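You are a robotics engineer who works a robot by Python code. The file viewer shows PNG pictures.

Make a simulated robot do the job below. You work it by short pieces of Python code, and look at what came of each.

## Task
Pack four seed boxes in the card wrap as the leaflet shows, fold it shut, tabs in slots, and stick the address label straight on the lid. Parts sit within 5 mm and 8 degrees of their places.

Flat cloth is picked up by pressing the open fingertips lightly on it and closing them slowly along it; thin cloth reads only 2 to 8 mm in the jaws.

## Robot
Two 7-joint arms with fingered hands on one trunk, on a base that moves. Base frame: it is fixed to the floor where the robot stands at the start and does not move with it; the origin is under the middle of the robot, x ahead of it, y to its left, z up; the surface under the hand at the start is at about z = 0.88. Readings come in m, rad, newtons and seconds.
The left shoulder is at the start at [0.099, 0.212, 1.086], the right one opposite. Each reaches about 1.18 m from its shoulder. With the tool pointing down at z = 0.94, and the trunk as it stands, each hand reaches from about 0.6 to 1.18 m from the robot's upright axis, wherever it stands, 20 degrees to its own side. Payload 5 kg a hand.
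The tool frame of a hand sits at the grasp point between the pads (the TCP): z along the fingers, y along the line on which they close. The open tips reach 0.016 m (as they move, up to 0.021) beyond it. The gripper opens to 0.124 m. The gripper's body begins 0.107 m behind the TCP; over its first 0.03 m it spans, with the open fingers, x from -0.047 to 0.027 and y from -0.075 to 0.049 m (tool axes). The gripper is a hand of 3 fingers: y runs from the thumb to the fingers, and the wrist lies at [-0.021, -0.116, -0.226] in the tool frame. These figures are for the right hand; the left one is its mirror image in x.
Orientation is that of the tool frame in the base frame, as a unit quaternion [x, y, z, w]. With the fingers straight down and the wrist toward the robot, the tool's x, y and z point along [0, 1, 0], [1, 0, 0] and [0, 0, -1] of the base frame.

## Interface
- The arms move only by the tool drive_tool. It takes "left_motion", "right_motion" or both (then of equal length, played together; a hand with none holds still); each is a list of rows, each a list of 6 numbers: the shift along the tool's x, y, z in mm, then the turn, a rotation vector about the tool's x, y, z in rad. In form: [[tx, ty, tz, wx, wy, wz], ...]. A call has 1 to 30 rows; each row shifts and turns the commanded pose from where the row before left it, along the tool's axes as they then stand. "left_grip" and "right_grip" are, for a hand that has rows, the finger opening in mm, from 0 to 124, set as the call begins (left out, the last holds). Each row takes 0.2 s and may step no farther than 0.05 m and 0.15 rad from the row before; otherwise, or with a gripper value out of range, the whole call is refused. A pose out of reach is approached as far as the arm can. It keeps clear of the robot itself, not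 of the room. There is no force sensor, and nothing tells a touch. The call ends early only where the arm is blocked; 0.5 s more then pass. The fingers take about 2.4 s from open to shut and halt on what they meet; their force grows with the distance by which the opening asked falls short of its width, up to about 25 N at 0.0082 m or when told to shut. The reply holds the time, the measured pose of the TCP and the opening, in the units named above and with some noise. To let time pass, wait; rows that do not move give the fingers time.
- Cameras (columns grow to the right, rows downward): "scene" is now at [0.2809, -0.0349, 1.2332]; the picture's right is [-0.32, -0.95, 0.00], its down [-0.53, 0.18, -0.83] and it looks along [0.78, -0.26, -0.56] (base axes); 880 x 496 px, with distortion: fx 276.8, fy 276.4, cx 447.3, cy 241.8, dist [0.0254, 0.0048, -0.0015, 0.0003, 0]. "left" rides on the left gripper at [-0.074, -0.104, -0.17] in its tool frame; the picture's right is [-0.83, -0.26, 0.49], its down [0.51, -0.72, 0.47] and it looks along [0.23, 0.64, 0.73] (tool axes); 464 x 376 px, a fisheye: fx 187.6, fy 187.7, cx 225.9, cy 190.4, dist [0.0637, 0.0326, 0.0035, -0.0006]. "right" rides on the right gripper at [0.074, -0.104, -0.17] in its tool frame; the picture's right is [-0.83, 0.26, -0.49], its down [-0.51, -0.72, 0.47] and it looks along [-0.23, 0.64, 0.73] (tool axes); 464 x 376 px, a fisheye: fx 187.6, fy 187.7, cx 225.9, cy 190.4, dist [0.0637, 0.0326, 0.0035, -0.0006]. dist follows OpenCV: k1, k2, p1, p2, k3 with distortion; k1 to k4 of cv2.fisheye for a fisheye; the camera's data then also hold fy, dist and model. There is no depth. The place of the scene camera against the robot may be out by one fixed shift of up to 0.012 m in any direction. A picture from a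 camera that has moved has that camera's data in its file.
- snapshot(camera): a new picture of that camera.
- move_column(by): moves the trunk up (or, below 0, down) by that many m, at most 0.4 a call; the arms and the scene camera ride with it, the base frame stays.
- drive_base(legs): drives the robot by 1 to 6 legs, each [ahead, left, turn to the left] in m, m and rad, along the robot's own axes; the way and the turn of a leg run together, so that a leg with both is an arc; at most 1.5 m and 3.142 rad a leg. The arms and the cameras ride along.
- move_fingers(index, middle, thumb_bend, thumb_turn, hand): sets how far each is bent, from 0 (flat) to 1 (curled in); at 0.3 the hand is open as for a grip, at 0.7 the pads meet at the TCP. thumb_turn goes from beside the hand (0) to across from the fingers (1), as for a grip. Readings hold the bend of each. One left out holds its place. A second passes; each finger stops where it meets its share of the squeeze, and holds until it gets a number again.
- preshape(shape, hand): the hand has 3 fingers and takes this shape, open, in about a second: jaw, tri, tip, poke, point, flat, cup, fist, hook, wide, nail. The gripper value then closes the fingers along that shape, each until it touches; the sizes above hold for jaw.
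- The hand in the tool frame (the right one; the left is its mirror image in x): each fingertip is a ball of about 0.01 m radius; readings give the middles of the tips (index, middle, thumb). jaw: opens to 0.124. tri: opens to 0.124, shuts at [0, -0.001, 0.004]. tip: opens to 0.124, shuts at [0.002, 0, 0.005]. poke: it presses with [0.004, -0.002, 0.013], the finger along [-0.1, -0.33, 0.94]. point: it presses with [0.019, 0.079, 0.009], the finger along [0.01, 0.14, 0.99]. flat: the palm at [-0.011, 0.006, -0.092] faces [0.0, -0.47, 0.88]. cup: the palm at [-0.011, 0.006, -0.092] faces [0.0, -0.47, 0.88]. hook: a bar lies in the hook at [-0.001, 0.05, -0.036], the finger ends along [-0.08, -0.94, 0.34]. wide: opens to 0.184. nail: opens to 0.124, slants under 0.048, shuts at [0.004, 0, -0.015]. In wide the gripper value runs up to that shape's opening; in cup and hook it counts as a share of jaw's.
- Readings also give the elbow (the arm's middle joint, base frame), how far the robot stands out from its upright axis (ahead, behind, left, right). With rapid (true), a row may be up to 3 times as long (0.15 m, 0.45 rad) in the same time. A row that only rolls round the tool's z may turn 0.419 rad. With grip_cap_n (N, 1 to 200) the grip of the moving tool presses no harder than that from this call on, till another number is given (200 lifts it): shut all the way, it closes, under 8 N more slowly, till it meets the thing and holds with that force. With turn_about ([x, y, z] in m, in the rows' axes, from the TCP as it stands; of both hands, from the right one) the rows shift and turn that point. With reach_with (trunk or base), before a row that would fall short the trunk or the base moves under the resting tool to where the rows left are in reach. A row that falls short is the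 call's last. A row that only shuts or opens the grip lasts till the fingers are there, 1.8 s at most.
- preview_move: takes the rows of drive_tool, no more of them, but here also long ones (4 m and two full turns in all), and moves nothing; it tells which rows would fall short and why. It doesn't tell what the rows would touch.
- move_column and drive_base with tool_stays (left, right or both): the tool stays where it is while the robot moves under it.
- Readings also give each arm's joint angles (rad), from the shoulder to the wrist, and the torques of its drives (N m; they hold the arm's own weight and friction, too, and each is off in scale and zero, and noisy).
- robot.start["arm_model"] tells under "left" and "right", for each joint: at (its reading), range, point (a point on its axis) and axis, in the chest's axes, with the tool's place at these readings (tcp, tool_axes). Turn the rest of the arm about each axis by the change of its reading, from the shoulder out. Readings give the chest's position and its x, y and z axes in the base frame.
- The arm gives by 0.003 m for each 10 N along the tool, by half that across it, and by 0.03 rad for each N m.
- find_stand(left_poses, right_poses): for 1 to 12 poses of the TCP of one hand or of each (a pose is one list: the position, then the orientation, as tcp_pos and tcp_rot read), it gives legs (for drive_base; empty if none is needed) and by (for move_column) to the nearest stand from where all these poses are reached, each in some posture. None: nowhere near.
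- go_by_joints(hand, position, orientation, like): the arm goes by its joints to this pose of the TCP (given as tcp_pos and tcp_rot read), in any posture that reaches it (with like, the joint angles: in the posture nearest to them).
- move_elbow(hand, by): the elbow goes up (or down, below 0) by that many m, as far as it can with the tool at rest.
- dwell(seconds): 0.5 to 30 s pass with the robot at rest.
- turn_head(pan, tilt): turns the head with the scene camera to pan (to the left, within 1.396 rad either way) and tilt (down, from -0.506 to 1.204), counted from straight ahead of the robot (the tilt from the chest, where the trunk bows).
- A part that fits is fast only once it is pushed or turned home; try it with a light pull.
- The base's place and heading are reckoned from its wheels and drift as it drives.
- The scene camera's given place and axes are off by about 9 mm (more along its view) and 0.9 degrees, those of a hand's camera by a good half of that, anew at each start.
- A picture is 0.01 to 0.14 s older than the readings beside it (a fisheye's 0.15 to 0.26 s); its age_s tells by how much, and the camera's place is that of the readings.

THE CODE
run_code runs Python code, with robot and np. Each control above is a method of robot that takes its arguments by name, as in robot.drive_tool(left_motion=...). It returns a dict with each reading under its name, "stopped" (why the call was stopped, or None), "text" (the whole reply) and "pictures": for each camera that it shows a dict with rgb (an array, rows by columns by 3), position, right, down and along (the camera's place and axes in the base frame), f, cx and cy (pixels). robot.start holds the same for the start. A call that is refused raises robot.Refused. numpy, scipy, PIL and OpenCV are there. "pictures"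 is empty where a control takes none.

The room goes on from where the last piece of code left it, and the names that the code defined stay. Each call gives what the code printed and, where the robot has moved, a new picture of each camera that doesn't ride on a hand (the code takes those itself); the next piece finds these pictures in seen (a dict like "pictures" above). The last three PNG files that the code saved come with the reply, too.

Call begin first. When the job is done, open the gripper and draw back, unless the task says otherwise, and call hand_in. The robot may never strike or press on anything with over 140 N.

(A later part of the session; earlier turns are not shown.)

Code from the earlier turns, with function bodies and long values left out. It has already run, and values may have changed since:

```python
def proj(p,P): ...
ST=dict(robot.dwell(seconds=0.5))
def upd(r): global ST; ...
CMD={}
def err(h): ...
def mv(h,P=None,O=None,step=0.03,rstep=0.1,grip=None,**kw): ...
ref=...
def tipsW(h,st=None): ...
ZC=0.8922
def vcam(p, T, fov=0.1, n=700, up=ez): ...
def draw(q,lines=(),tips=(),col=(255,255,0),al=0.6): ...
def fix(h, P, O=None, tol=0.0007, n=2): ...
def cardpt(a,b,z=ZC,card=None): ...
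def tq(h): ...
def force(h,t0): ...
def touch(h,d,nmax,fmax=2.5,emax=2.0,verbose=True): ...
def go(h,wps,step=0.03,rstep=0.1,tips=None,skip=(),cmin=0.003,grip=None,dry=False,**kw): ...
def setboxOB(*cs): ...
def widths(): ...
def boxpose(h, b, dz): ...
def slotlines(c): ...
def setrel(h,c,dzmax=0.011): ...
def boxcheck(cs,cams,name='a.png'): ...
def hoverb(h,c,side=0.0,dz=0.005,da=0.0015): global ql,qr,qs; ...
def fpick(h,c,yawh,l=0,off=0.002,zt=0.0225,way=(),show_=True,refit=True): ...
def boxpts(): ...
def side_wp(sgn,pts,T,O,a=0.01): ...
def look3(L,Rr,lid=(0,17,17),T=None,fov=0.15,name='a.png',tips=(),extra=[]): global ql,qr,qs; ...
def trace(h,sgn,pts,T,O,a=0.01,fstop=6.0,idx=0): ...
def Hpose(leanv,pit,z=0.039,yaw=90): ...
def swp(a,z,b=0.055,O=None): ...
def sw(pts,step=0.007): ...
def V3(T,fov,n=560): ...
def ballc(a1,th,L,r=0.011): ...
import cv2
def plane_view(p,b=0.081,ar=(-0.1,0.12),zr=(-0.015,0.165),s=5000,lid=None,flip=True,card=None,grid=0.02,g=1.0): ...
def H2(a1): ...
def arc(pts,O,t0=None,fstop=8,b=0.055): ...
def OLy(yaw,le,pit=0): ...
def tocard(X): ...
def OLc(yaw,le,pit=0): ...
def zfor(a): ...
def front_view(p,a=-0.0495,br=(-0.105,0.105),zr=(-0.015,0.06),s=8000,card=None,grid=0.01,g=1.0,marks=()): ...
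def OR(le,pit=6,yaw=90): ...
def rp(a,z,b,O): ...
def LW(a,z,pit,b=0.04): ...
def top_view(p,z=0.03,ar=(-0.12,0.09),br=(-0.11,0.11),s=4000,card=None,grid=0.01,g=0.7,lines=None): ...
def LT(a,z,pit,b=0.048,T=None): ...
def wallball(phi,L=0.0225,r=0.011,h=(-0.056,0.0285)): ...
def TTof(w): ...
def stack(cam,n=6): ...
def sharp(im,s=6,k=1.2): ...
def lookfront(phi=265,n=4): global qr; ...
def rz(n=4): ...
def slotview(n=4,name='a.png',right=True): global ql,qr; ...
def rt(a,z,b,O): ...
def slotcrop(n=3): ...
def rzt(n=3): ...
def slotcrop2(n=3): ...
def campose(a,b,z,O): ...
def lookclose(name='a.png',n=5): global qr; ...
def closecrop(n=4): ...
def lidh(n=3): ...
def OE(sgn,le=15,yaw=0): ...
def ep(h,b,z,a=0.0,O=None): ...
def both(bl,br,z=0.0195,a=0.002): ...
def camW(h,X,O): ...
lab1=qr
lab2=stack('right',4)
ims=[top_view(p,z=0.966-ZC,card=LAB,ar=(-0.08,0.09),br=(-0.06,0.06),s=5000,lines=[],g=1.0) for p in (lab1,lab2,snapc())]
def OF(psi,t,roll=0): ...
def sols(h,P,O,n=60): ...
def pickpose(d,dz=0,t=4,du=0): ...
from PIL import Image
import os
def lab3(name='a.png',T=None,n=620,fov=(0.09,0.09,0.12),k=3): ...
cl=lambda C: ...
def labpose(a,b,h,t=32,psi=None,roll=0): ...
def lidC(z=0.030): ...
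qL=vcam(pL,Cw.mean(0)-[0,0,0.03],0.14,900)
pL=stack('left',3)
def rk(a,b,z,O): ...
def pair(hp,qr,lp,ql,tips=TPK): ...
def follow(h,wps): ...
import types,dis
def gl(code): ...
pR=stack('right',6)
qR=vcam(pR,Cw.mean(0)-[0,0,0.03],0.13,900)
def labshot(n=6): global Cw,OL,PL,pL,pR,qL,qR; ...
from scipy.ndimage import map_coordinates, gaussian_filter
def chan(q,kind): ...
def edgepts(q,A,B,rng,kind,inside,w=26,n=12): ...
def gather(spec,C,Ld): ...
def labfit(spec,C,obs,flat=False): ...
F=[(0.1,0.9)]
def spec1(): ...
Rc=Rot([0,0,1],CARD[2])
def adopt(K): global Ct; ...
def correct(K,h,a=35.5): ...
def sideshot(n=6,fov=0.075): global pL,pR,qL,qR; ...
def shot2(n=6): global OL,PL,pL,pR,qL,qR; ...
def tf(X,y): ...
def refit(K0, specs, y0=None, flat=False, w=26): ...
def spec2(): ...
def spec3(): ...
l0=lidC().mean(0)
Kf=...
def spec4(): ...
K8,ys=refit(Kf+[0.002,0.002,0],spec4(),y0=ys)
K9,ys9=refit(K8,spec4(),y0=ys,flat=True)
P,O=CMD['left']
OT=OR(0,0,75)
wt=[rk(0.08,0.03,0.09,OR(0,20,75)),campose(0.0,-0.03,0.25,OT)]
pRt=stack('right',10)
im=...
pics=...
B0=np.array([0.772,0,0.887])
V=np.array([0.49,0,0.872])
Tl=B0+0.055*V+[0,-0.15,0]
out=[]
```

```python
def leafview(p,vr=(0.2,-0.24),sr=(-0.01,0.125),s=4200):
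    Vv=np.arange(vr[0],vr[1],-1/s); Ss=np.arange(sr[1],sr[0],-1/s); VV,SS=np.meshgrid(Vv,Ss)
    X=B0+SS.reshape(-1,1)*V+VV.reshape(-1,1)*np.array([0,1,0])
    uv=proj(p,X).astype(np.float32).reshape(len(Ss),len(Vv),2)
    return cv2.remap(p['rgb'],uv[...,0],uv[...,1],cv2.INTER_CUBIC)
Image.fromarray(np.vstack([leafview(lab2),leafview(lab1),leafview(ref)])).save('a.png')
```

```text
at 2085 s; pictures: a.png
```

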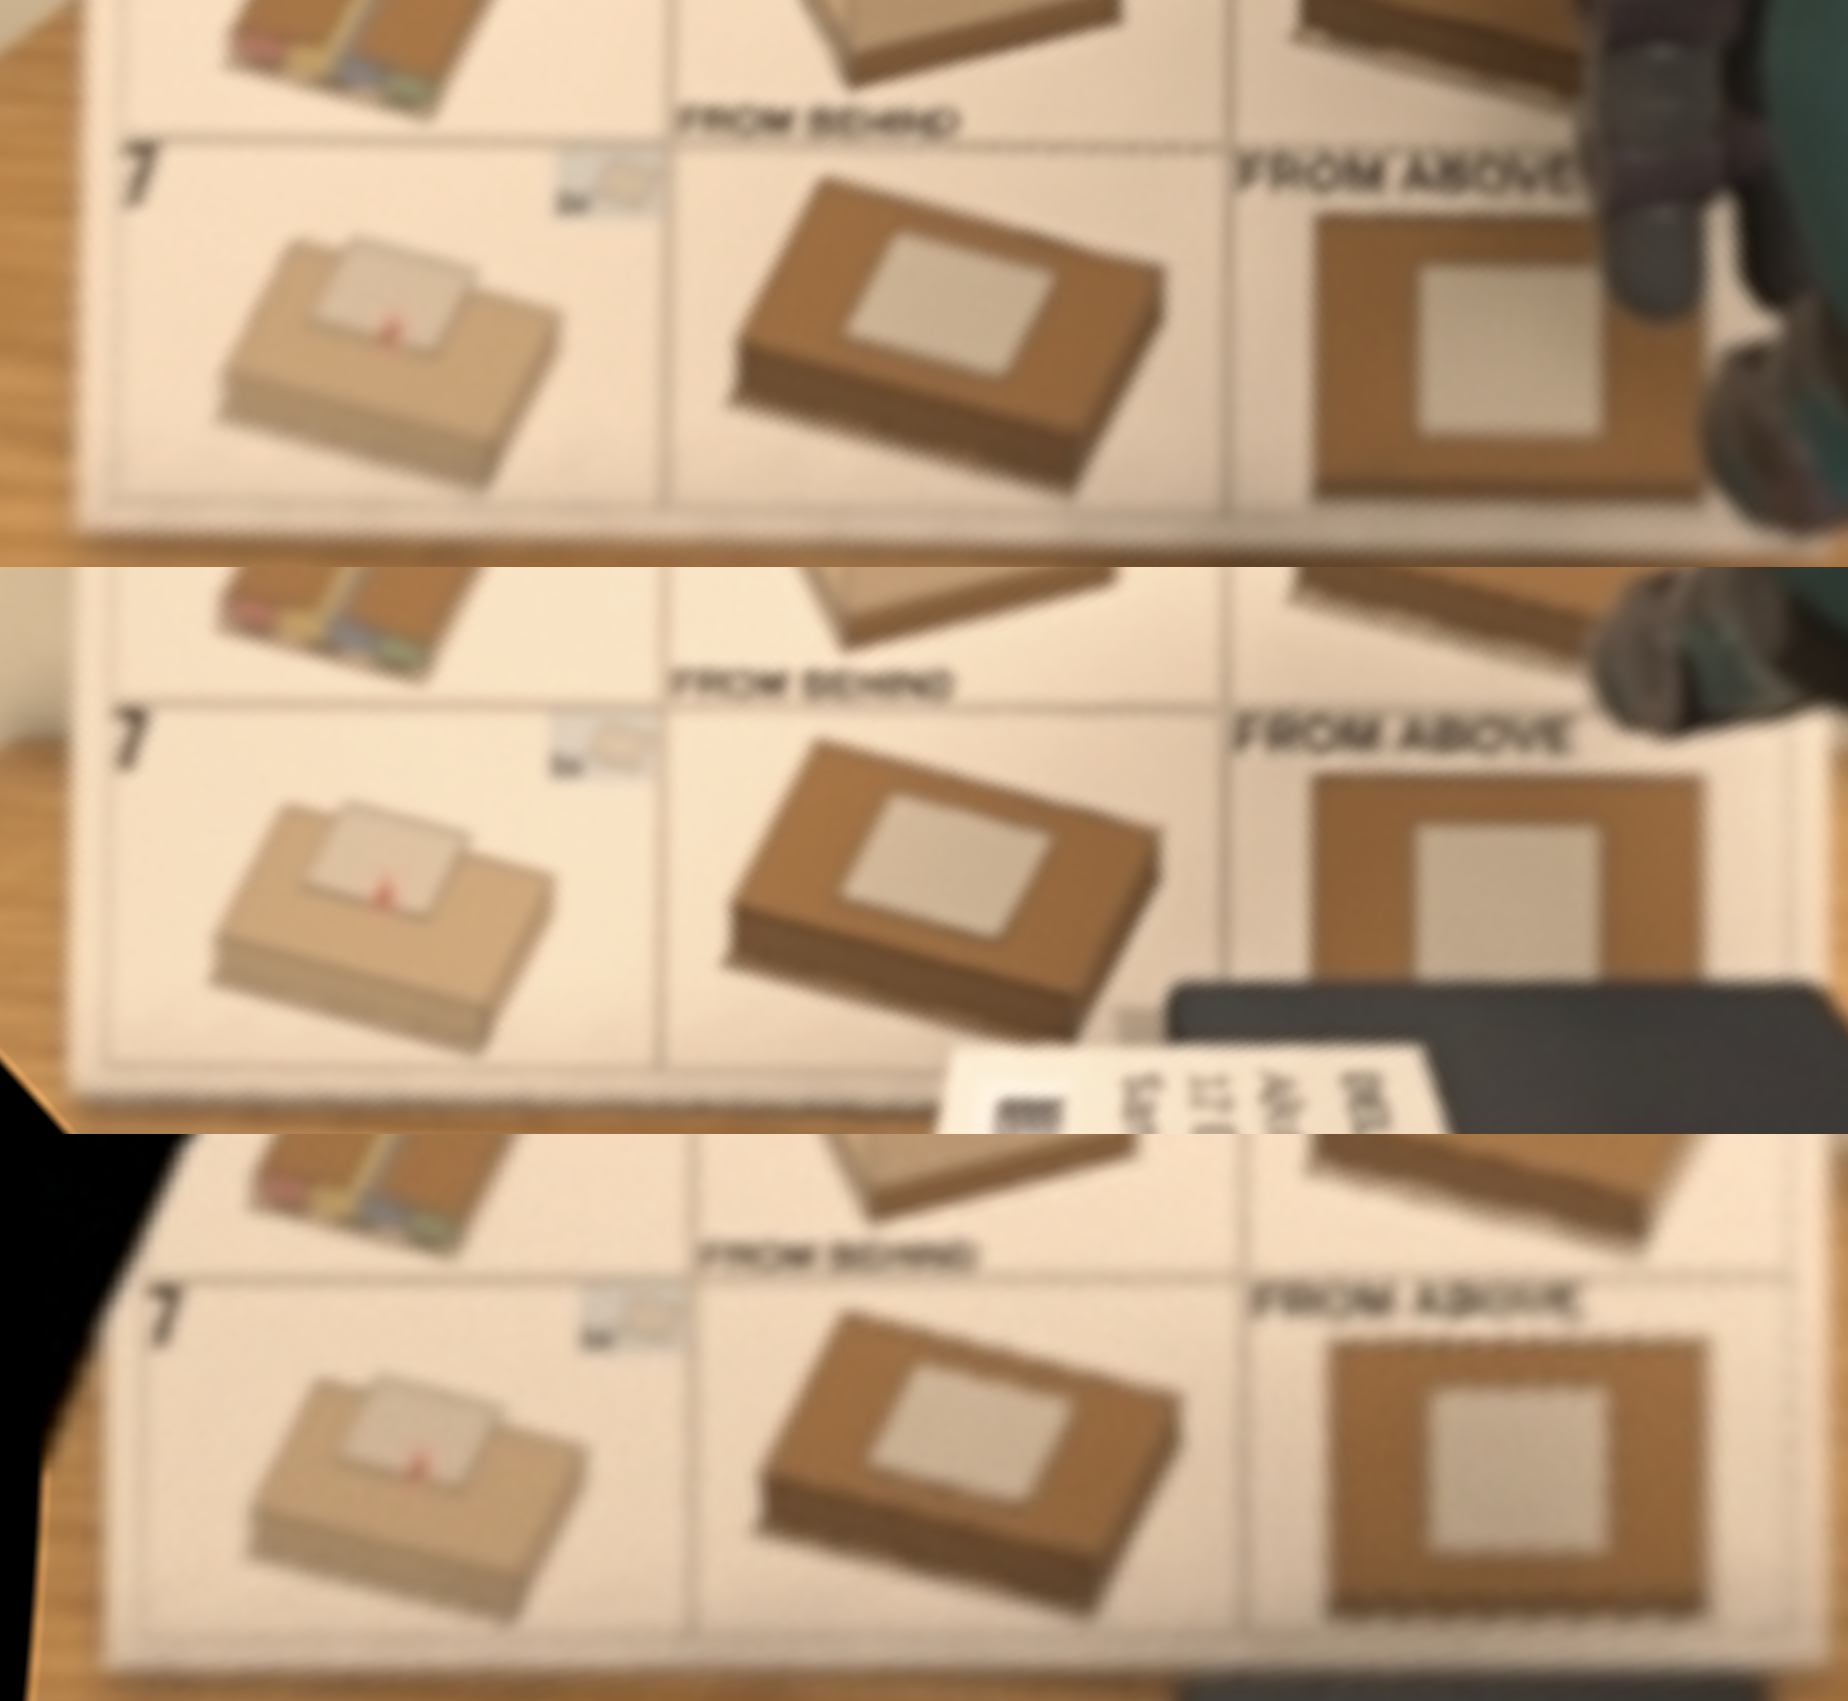

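```python
import matplotlib
ims=[]
for p_,c0_ in ((lab2,1500),(ref,1520)):
    im=leafview(p_).astype(float); pr=im[:,c0_-40:c0_+40].mean(1)
    g=np.gradient(gaussian_filter(pr[:,0]+pr[:,2],1.5)); 
    print([(i,round(g[i],1)) for i in range(190,530) if abs(g[i])>1.0 and abs(g[i])>=np.abs(g[i-4:i+5]).max()])
    print(np.round(pr[440:520:4,0]))
    ims.append(cv2.resize(im[170:540,1280:1740].astype(np.uint8),None,fx=2,fy=2,interpolation=cv2.INTER_CUBIC))
Image.fromarray(np.hstack(ims)).save('a.png')
```

```text
Traceback (most recent call last):
  File "code317", line 1, in <module>
    import matplotlib
ModuleNotFoundError: No module named 'matplotlib'
at 2085 s; pictures: none, as the robot has not moved
```

```python
ims=[]
for p_,c0_ in ((lab2,1500),(ref,1520)):
    im=leafview(p_).astype(float); pr=im[:,c0_-40:c0_+40].mean(1)
    g=np.gradient(gaussian_filter(pr[:,0]+pr[:,2],1.5)); 
    print([(i,round(float(g[i]),1)) for i in range(190,530) if abs(g[i])>0.8 and abs(g[i])>=np.abs(g[i-4:i+5]).max()])
    print(np.round(pr[440:520:4,0]))
    ims.append(cv2.resize(im[170:540,1280:1740].astype(np.uint8),None,fx=2,fy=2,interpolation=cv2.INTER_CUBIC))
Image.fromarray(np.hstack(ims)).save('a.png')
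```

```text
[(192, 6.3), (213, -9.5), (266, 6.6), (434, -5.9), (479, -2.2), (503, 7.5)]
[141. 135. 132. 132. 132. 132. 131. 129. 125. 119. 113. 107. 103. 105.
 112. 124. 138. 152. 162. 169.]
[(204, -10.4), (255, 6.0), (417, -5.4), (458, -2.0), (485, 6.3)]
[126. 126. 125. 122. 117. 111. 106. 103. 103. 108. 117. 129. 141. 152.
 160. 167. 170. 172. 173. 171.]
at 2085 s; pictures: a.png
```

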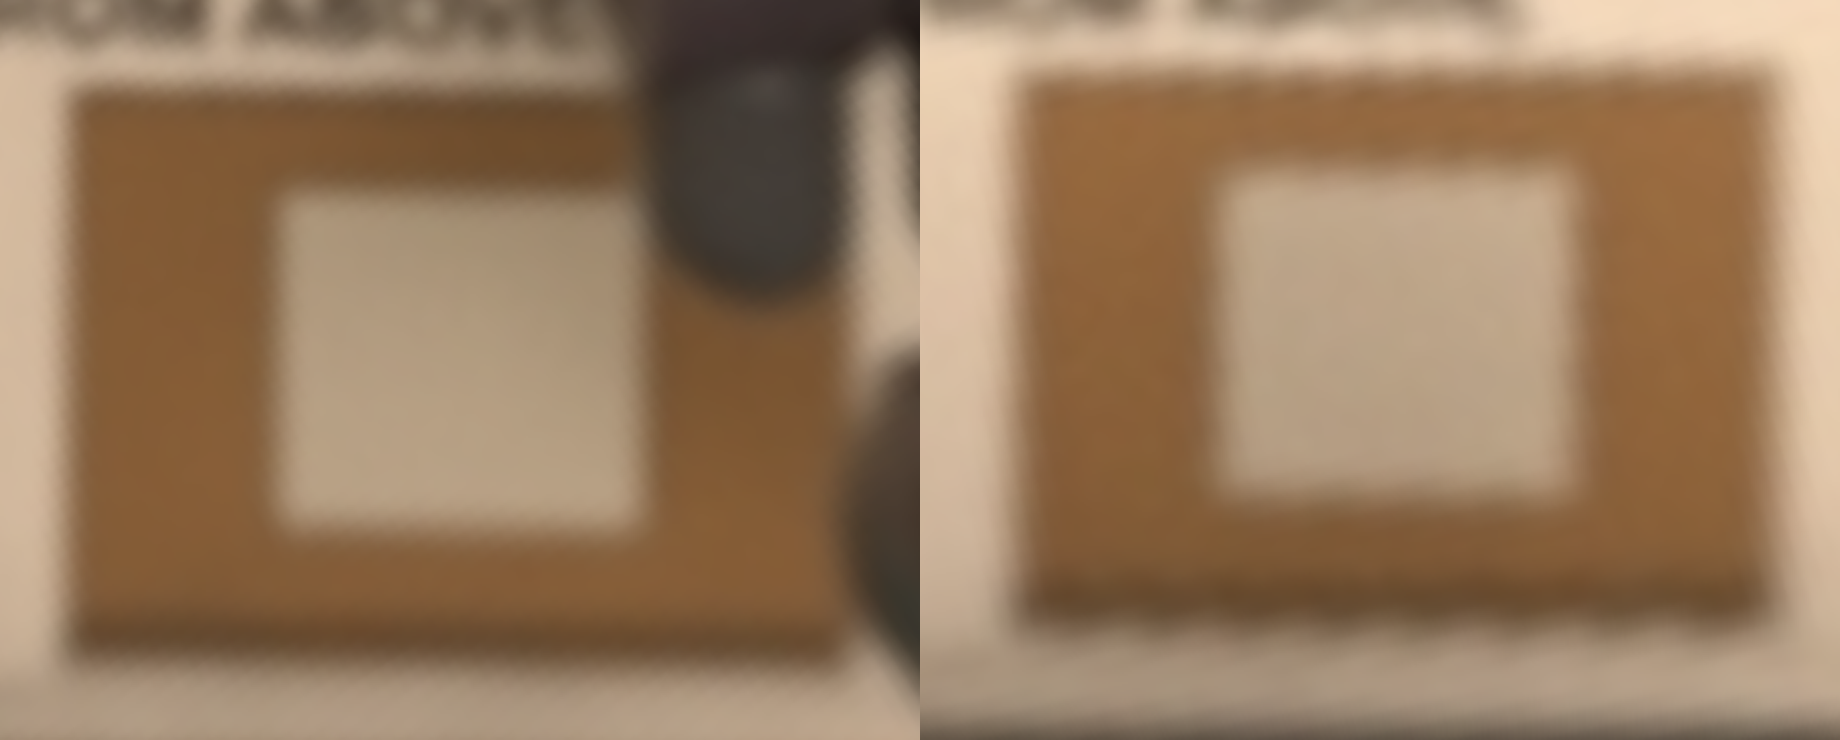

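```python
P,O=CMD['left']
go('left',[(P+Rc@np.array([0.025,-0.075,-0.04]),O)],0.02,0.06,skip=('label',))
ON=OR(0,15,85)
wn=[rk(0.06,0.012,0.075,ON),rk(0.050,0.012,0.055,ON)]
go('right',wn,0.015,0.06,skip=('label',))
fix('right',wn[-1][0]); upd(robot.dwell(seconds=0.5))
print(np.round(tocard(tipsW('right')[0]),4),ST['right_fingertips'],ST['right_bend'])
def nshot(n=5):
    global pR,pL,qR,qL
    pR=stack('right',n); pL=stack('left',n); c_=cardpt(0.02,0,ZC+0.035)
    qR=vcam(pR,c_,0.09,940); qL=vcam(pL,c_,0.09,940)
    Cf=l0+K9@Rc.T
    Image.fromarray(np.hstack([draw(q,cl(Cf)+cl(lidC()),col=(255,0,0),al=0.3,tips=('right',)) for q in (qR,qL)])).save('a.png')
nshot()
```

```text
left OK ik 0.0000 marg 0.39 {} [ 2.37  0.7  -1.95  2.05 -1.69  1.31  1.24]
right OK ik 0.0001 marg 0.68 {} [ 1.81  0.44 -1.37  1.34  1.92 -0.88 -0.78]
[0.0504 0.0123 0.054 ] [[0.0045, 0.0012, 0.0037], [-0.0125, -0.0035, -0.0555], [0.0078, -0.0038, -0.0502]] [0.71, 0.93, 1.0, 1.0]
at 2090 s; pictures: scene, a.png
```

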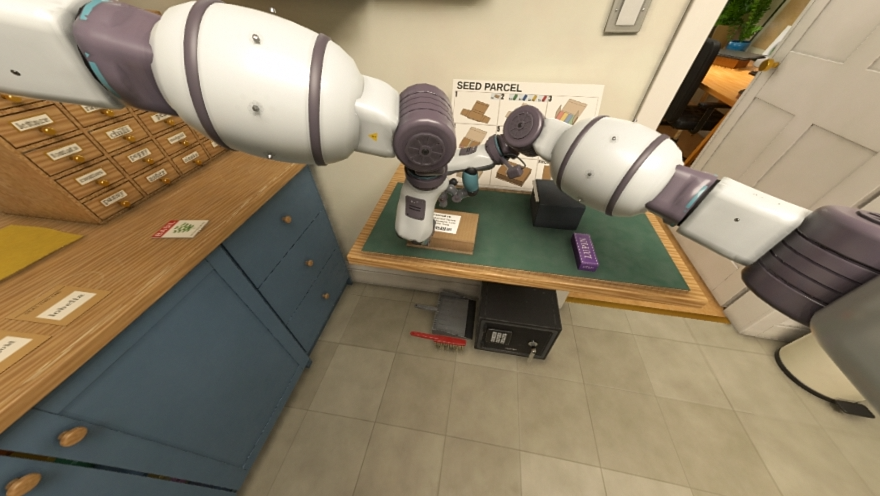

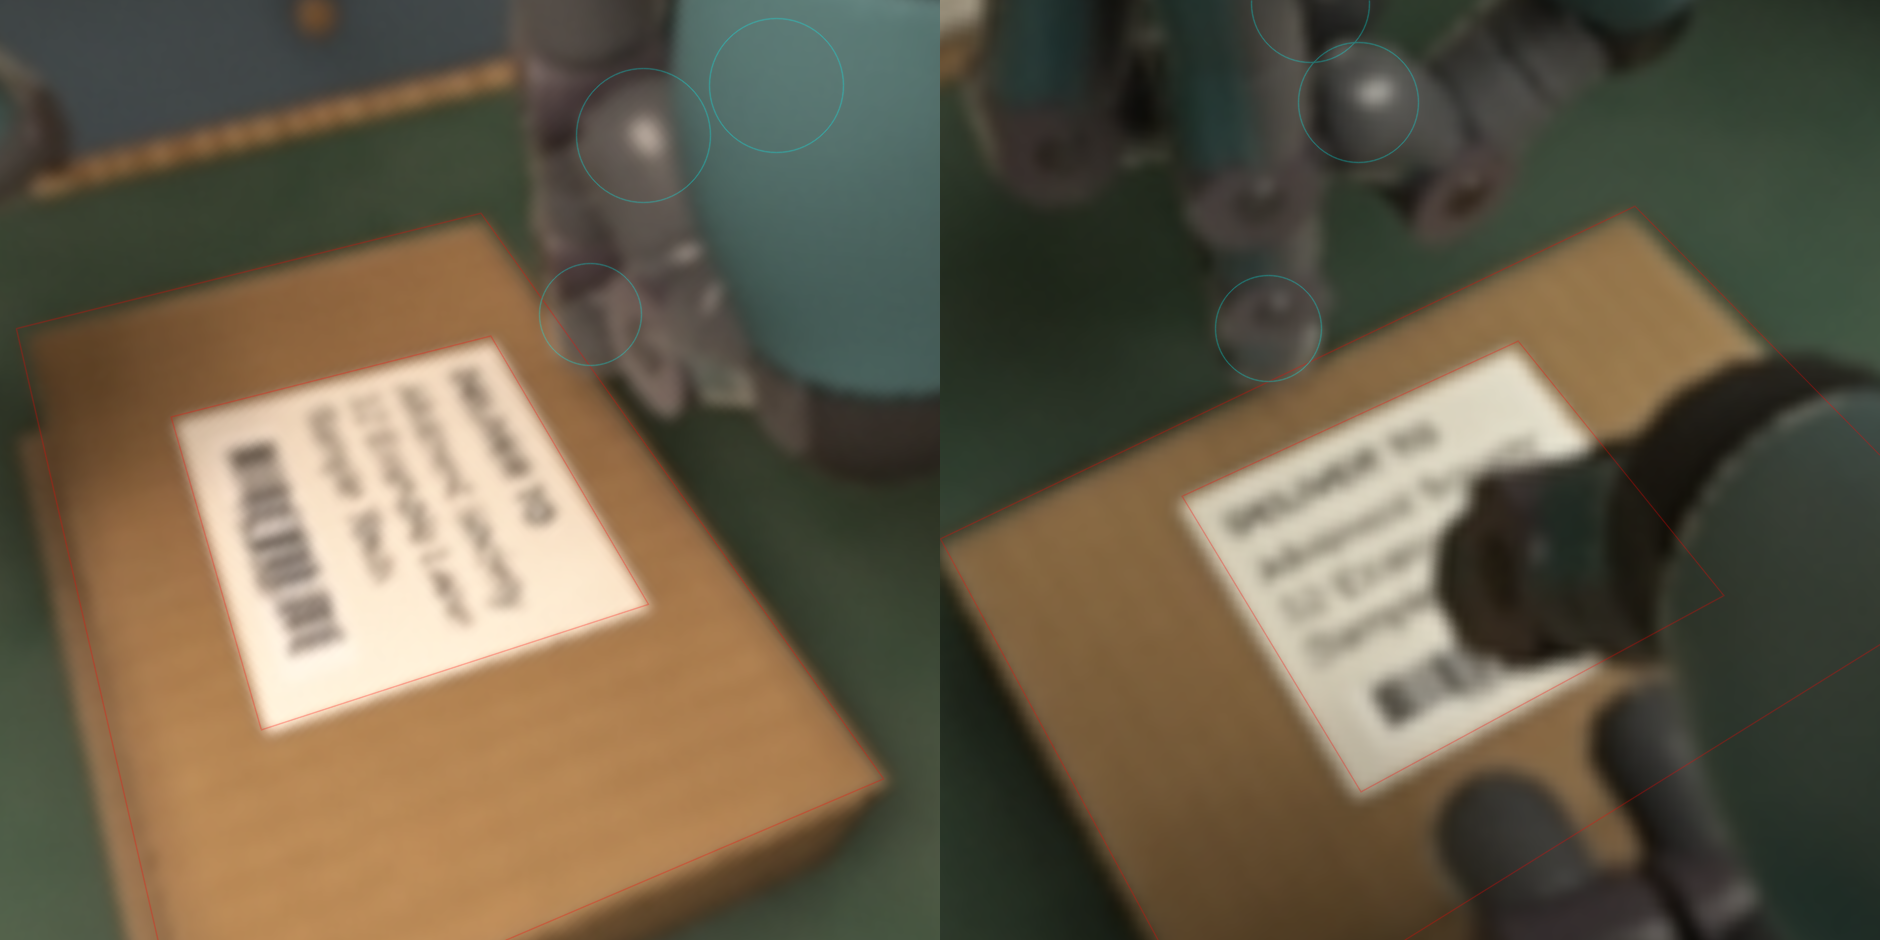

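```python
mv('right',CMD['right'][0]+Rc@np.array([0.0005,0,-0.009]),step=0.005)
hit=touch('right',[0,0,-0.001],9,fmax=1.5,emax=1.5)
print(hit,np.round(tocard(tipsW('right')[0]),4),ST['right_fingertips'][0])
nshot()
```

```text
[0.5812 0.1604 0.9358] e [ 0.7 -0.3 -0.9] F [-0.  -0.1 -0. ] [0.71, 0.93, 1.0, 1.0]
[0.5805 0.1602 0.9356] e [ 0.  -0.5 -0.1] F [-0.3  0.3 -0.5] [0.71, 0.93, 1.0, 1.0]
[0.5802 0.1606 0.9342] e [-0.3 -0.1 -0.5] F [ 0.3  0.  -0.7] [0.71, 0.93, 1.0, 1.0]
[0.5811 0.1605 0.9323] e [ 0.6 -0.2 -1.4] F [ 0.2  0.4 -0.8] [0.71, 0.93, 1.0, 1.0]
[0.5812 0.1605 0.9319] e [ 0.7 -0.2 -0.8] F [0.3 0.2 1. ] [0.71, 0.93, 1.0, 1.0]
[0.5811 0.1605 0.9318] e [ 0.6 -0.2  0.1] F [-0.1 -0.6  3.7] [0.71, 0.93, 1.0, 1.0]
True [0.0517 0.0118 0.0396] [0.0045, 0.0012, 0.0037]
at 2094 s; pictures: scene, a.png
```

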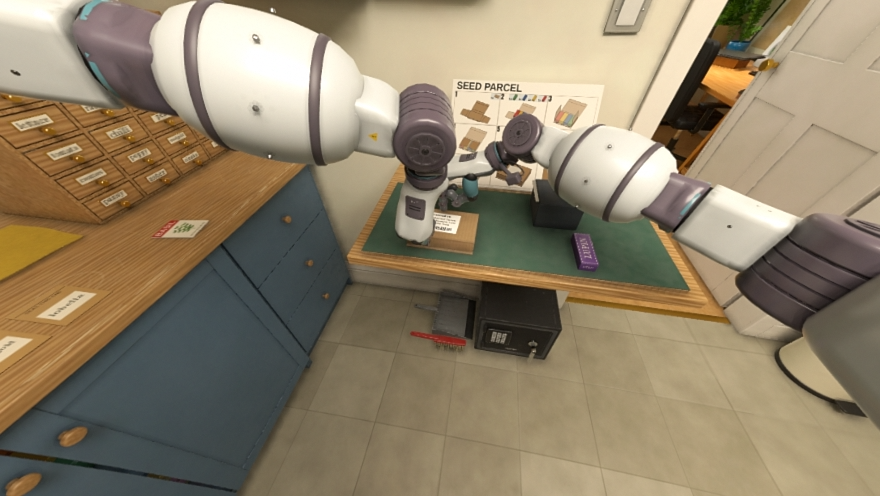

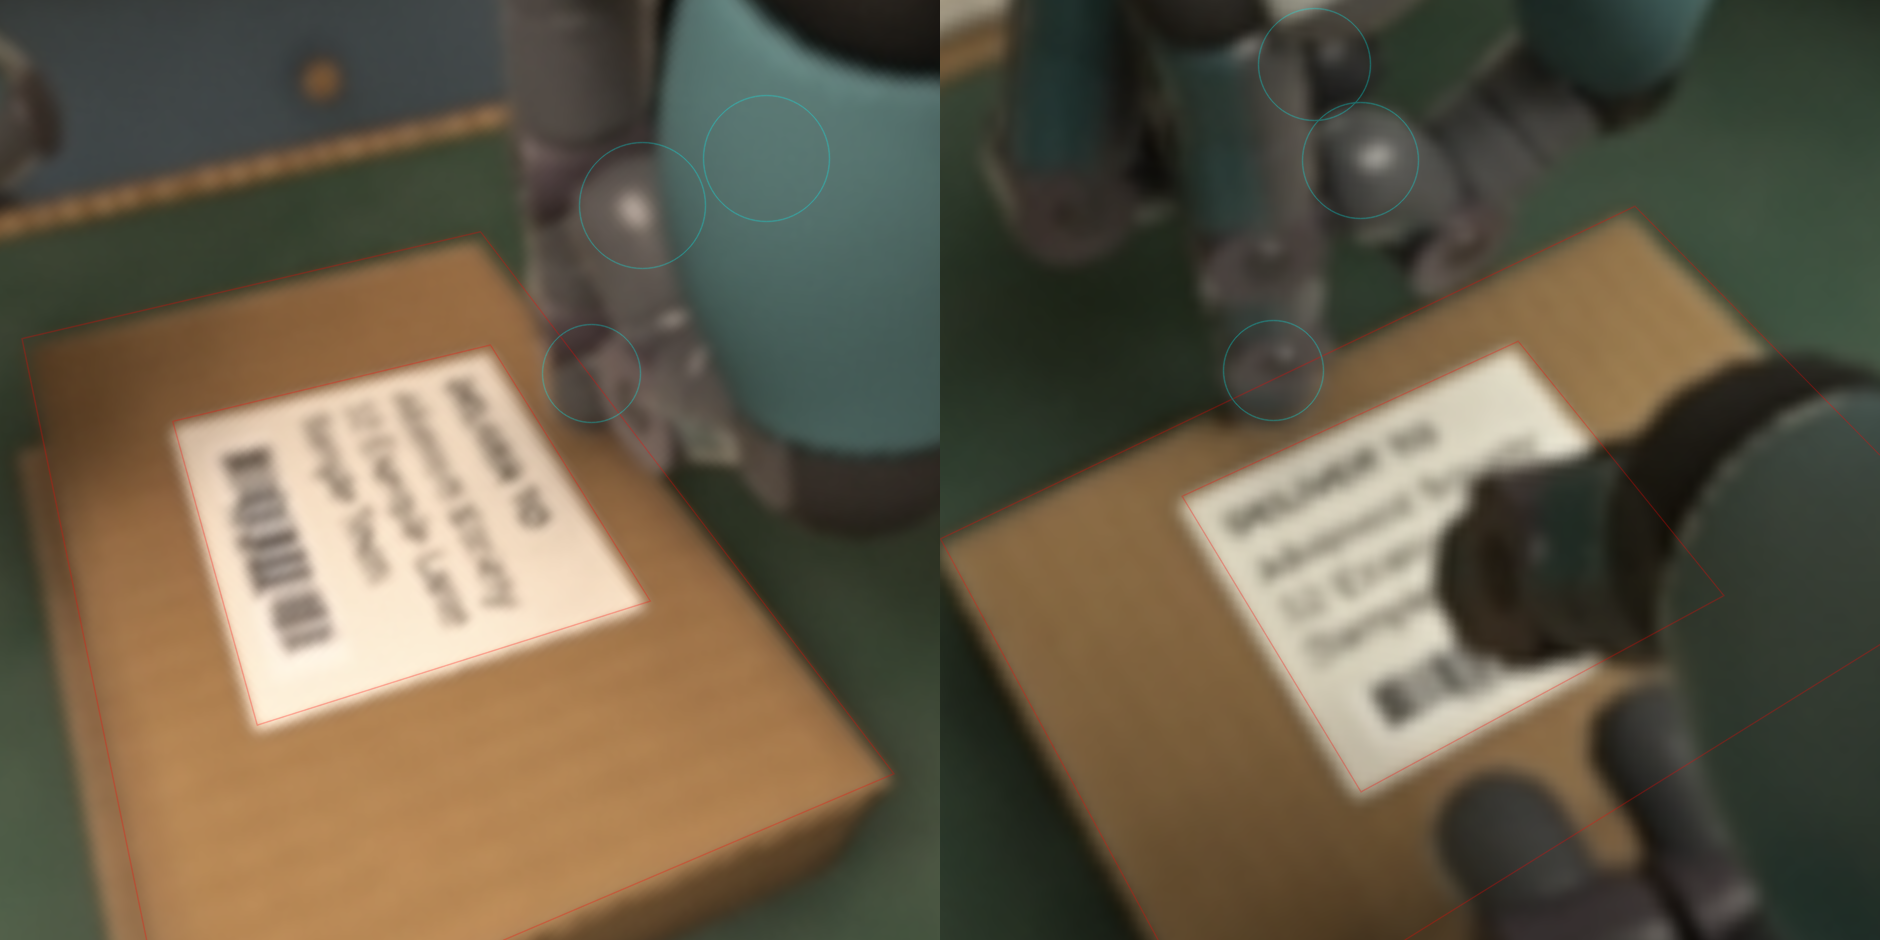

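```python
def spec5(): return [(qR,{0:F,1:[(0.05,0.15),(0.6,0.95)],2:F,3:F},{0:[(0.05,0.15),(0.7,0.95)],1:('lab',[(0.05,0.5)]),3:[(0.1,0.95)]}),(qL,{0:F,1:[(0.03,0.12),(0.55,0.95)],2:[(0.05,0.3)],3:[(0.4,0.95)]},{0:[(0.05,0.25),(0.75,0.95)],1:[(0.05,0.4)],3:[(0.2,0.95)]})]
def nfit(K0,n=4):
    global ys
    nshot(n); K,ys=refit(K0,spec5(),y0=ys,flat=True); return K
ys=np.array([[0,-0.001,-0.002,0,0,0],[0,0.001,-0.001,0,0,0]],float)
Ka=nfit(K9)
tR=tq('right')
mv('right',CMD['right'][0]+[0,0,0.0006])
for k in range(3):
    mv('right',CMD['right'][0]+Rc@np.array([-0.0015,0,0]))
    print(np.round(tocard(tipsW('right')[0]),4),np.round(err('right')[0],1),np.round(force('right',tR),1))
Ka=nfit(Ka)
```

```text
label corners rel. lid centre (mm) [[-30.5, 41.3, 0.4], [40.0, 38.8, 0.4], [37.3, -37.9, 0.4], [-33.2, -35.5, 0.4]]
far edge mid [38.6  0.4  0.4] centre [3.4 1.7 0.4] yaw -2.0 roll 0.0 tilt -0.0 dims [ 0.  -0.  -0.2  0.3] cams [[-0.7, -1.0, -0.9, -0.2, 0.2, 0.3], [-0.6, 1.6, -0.4, 0.4, -0.0, 0.3]] rms 0.19
[0.0492 0.0121 0.0396] [ 1.  -0.2  3.2] [ 1.2  0.6 -1.1]
[0.0472 0.0115 0.0399] [ 0.4 -0.8  3.5] [ 1.1  1.  -1.3]
[0.0446 0.012  0.0401] [-0.6 -0.3  3.7] [ 1.4  1.  -0.9]
label corners rel. lid centre (mm) [[-30.3, 41.2, 0.4], [40.1, 38.7, 0.4], [37.3, -38.0, 0.4], [-33.1, -35.5, 0.4]]
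far edge mid [38.7  0.4  0.4] centre [3.5 1.6 0.4] yaw -2.1 roll 0.0 tilt -0.0 dims [-0.  -0.  -0.1  0.4] cams [[0.1, -1.0, -0.2, -0.2, 0.3, 0.4], [-0.8, 1.6, -0.4, 0.3, -0.1, 0.2]] rms 0.24
at 2096 s; pictures: scene, a.png
```

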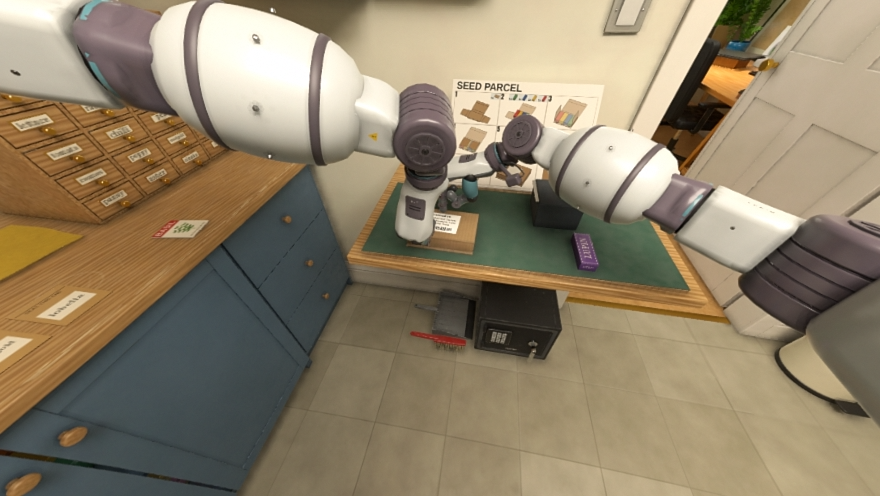

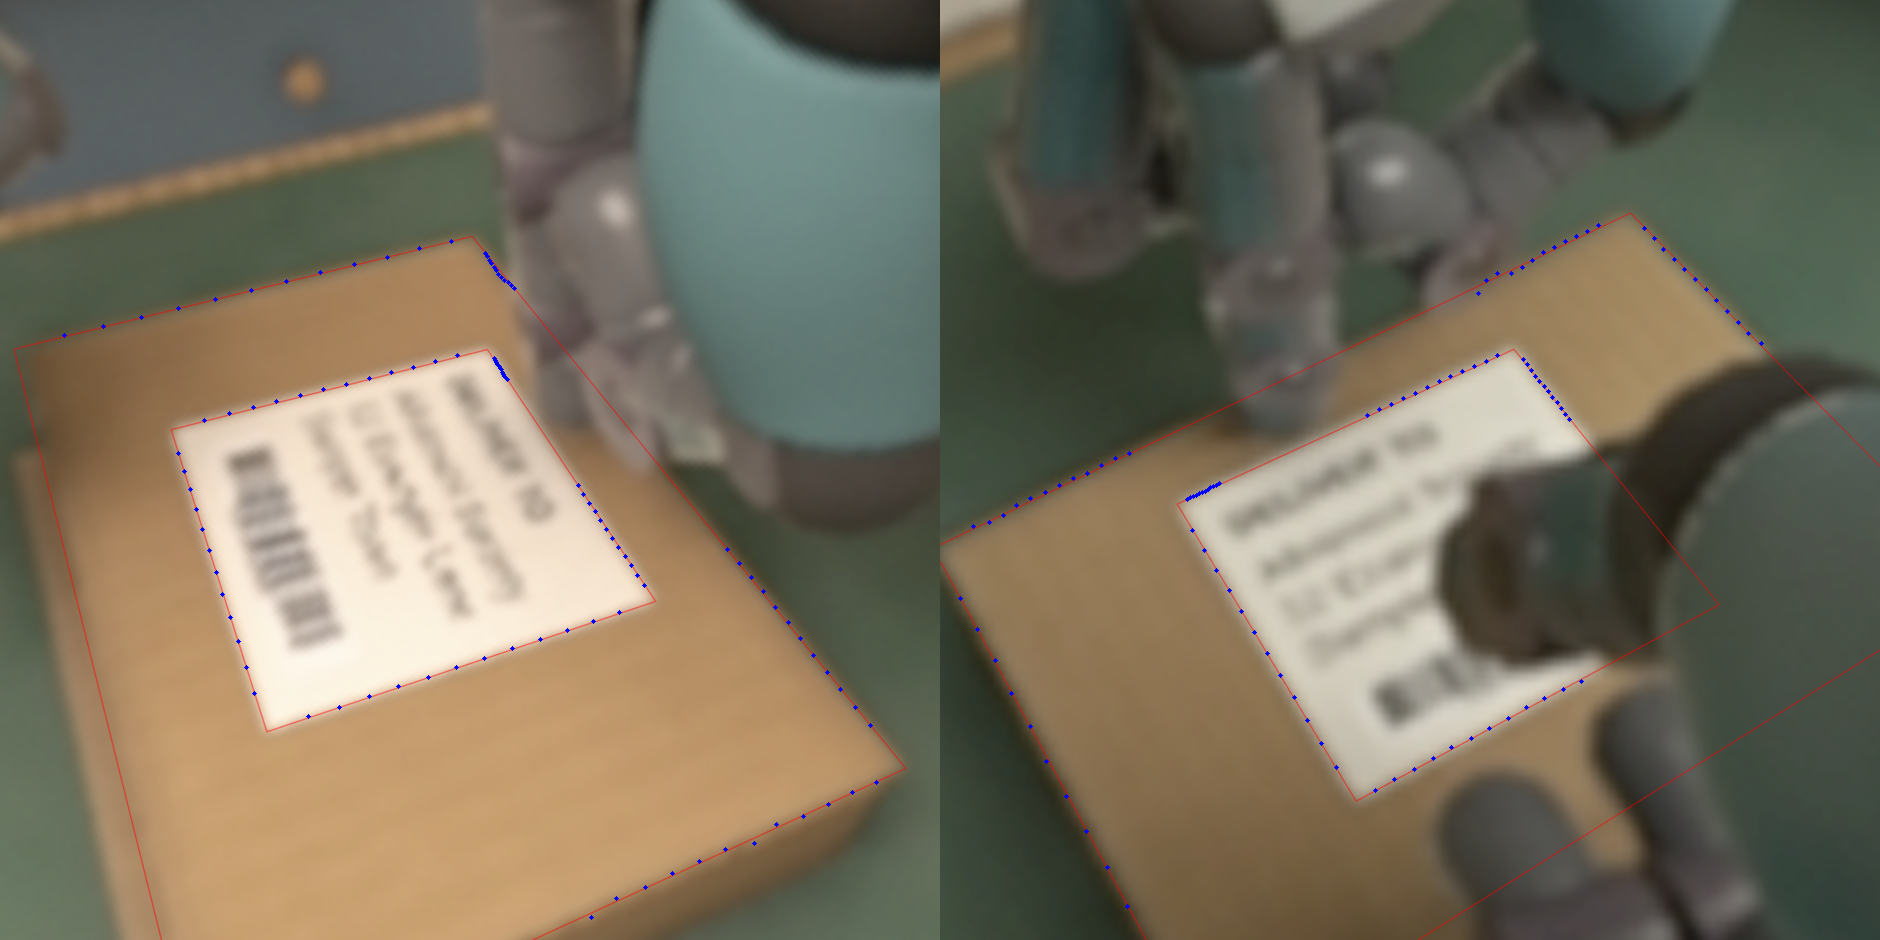

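```python
import io,contextlib
for k in range(6):
    mv('right',CMD['right'][0]+Rc@np.array([-0.001,0,0]))
    upd(robot.dwell(seconds=0.5))
    with contextlib.redirect_stdout(io.StringIO()): Ka=nfit(Ka,3)
    d=(Ka[1]-Ka[2]+Ka[0]-Ka[3])/2
    print(np.round(tocard(tipsW('right')[0]),4),np.round(force('right',tR),1),'label',np.round(Ka.mean(0)[:2]*1000,1),'yaw %.1f'%np.degrees(np.arctan2(-d[0],d[1])),'lid(L)',np.round(ys[1][:3]*1000,1))
    if Ka.mean(0)[0]<0.0006 or ys[1][0]<-0.004: break
```

```text
[0.0468 0.0122 0.0392] [ 1.1  0.6 -1. ] label [3.6 1.6] yaw -2.0 lid(L) [-1.   1.3 -0.5]
[0.0453 0.012  0.0395] [ 1.5  0.4 -1.5] label [3.6 1.6] yaw -2.0 lid(L) [-1.1  1.5 -0.4]
[0.0428 0.0128 0.04  ] [ 0.7 -0.3 -0.9] label [3.7 1.6] yaw -2.0 lid(L) [-1.2  1.7 -0.6]
[0.0443 0.0145 0.0383] [ 0.9  0.3 -1.2] label [3.2 1.7] yaw -1.8 lid(L) [-1.3  1.5 -0.5]
[0.0415 0.0141 0.0399] [ 0.4  0.1 -0.5] label [2.1 1.8] yaw -1.4 lid(L) [-1.4  1.5 -0.4]
[0.0398 0.0142 0.0383] [ 0.   1.1 -1.3] label [0.4 1.4] yaw -0.9 lid(L) [-1.2  1.7 -0.5]
at 2103 s; pictures: scene, a.png
```

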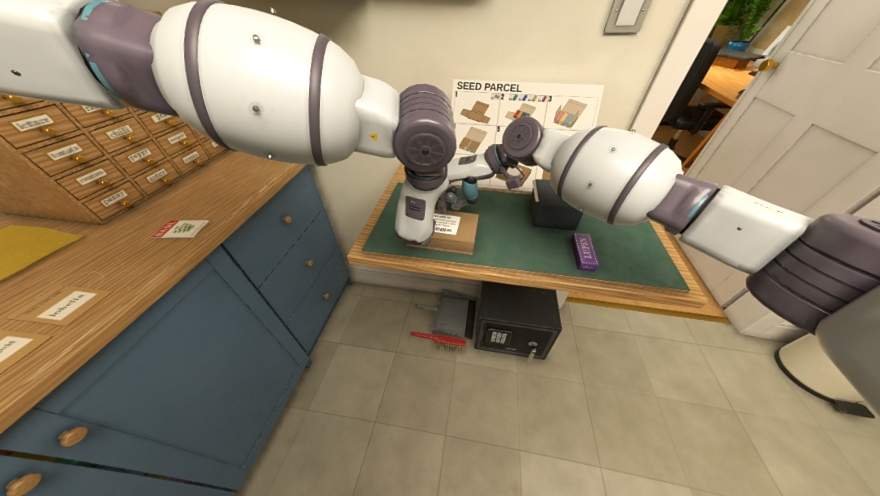

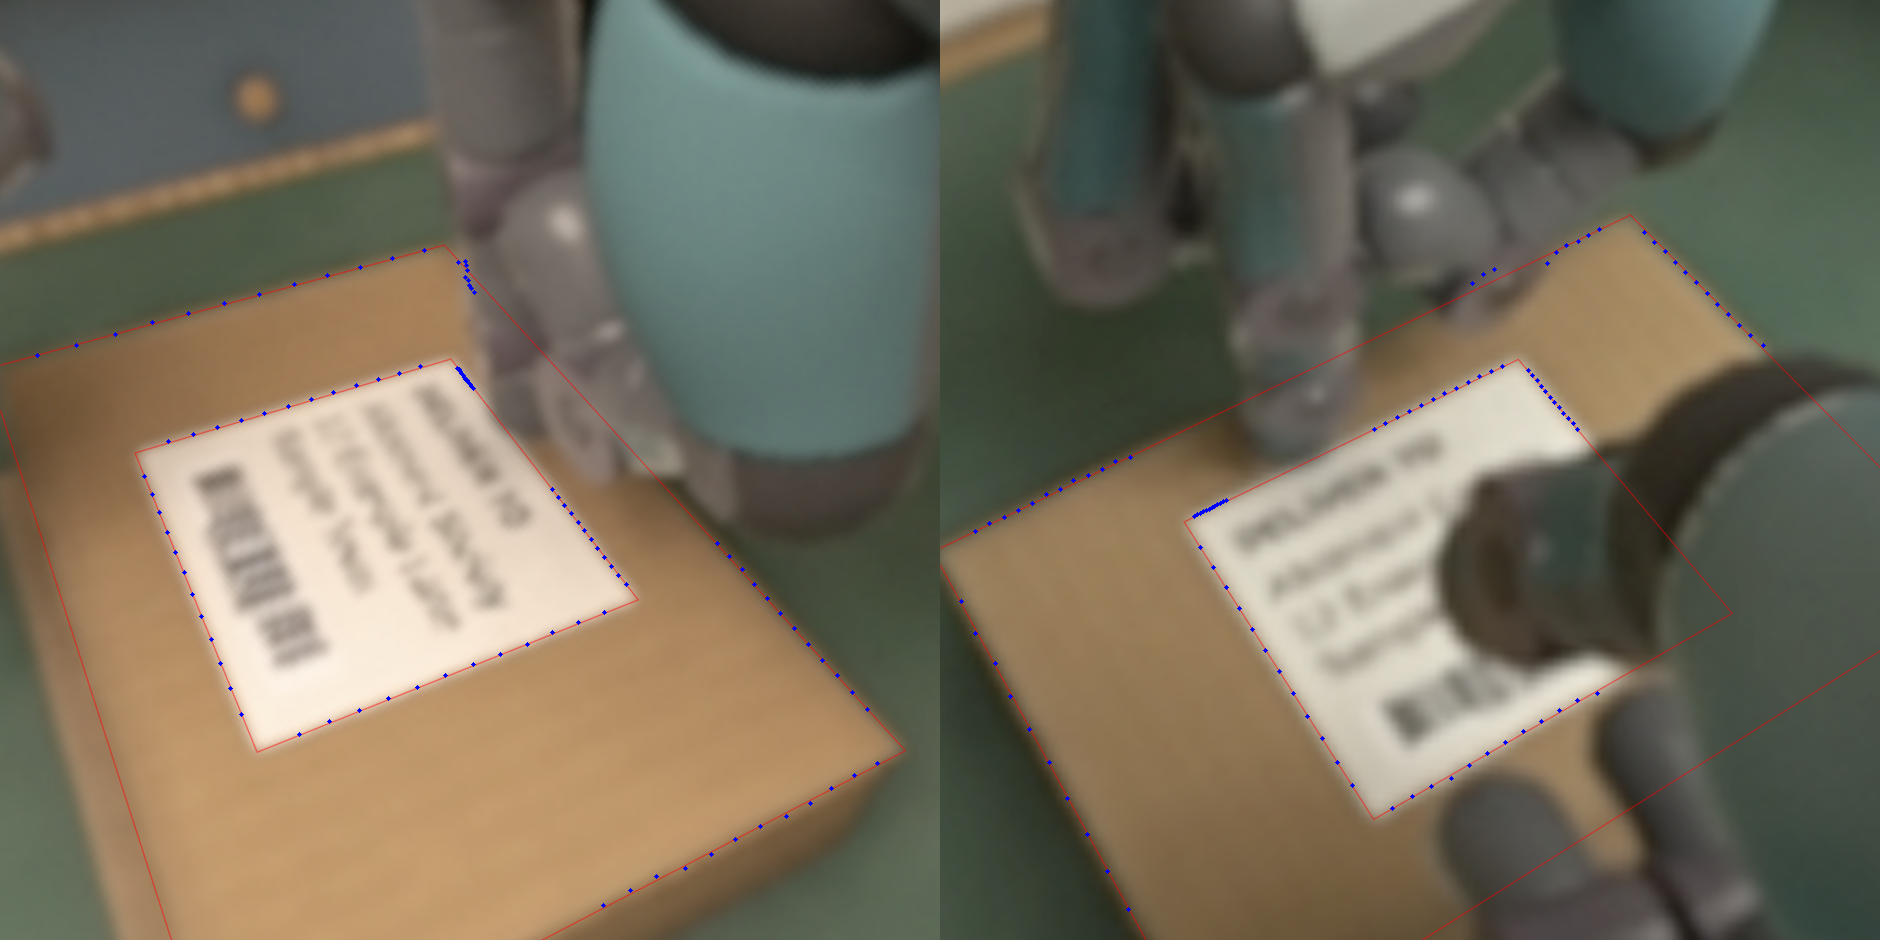

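```python
mv('right',CMD['right'][0]+Rc@np.array([0.002,0,0.0005]))
mv('right',CMD['right'][0]+Rc@np.array([0.001,0,0.015]),step=0.005)
P,O=CMD['left']
go('left',[(P+Rc@np.array([-0.02,0.025,0.015]),O)],0.02,0.06,skip=('label',))
def pressat(a,b,F=10,hold=1.0,O=None):
    O=ON if O is None else O
    up=rk(a,b,0.052,O)
    go('right',[up],0.015,0.06,skip=('label',)); fix('right',up[0],n=1)
    mv('right',CMD['right'][0]-[0,0,0.008],step=0.005); mv('right',CMD['right'][0]-[0,0,0.001]); t_=tq('right'); log=[]
    for k in range(14):
        mv('right',CMD['right'][0]-[0,0,0.001]); f=force('right',t_); log.append(round(float(f[2]),1))
        if f[2]>F: break
    upd(robot.dwell(seconds=hold)); f=force('right',t_)
    print('press',a,b,log,'held',np.round(f,1),np.round(tocard(tipsW('right')[0]),4),ST['right_bend'][0])
    mv('right',CMD['right'][0]+[0,0,0.006],step=0.002); mv('right',*up,step=0.006)
pressat(0.001,0.001,F=12,hold=2.0)
nshot()
```

```text
left OK ik 0.0000 marg 0.40 {} [ 2.4   0.77 -1.96  2.11 -1.68  1.32  1.22]
right OK ik 0.0000 marg 0.88 {} [ 1.8   0.53 -1.39  1.52  1.86 -0.82 -0.67]
press 0.001 0.001 [0.5, 0.2, 1.9, 4.4, 6.9, 8.2, 9.5, 10.1, 13.4] held [ 0.7  0.2 12.9] [0.0012 0.0002 0.0394] 0.71
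at 2117 s; pictures: scene, a.png
```

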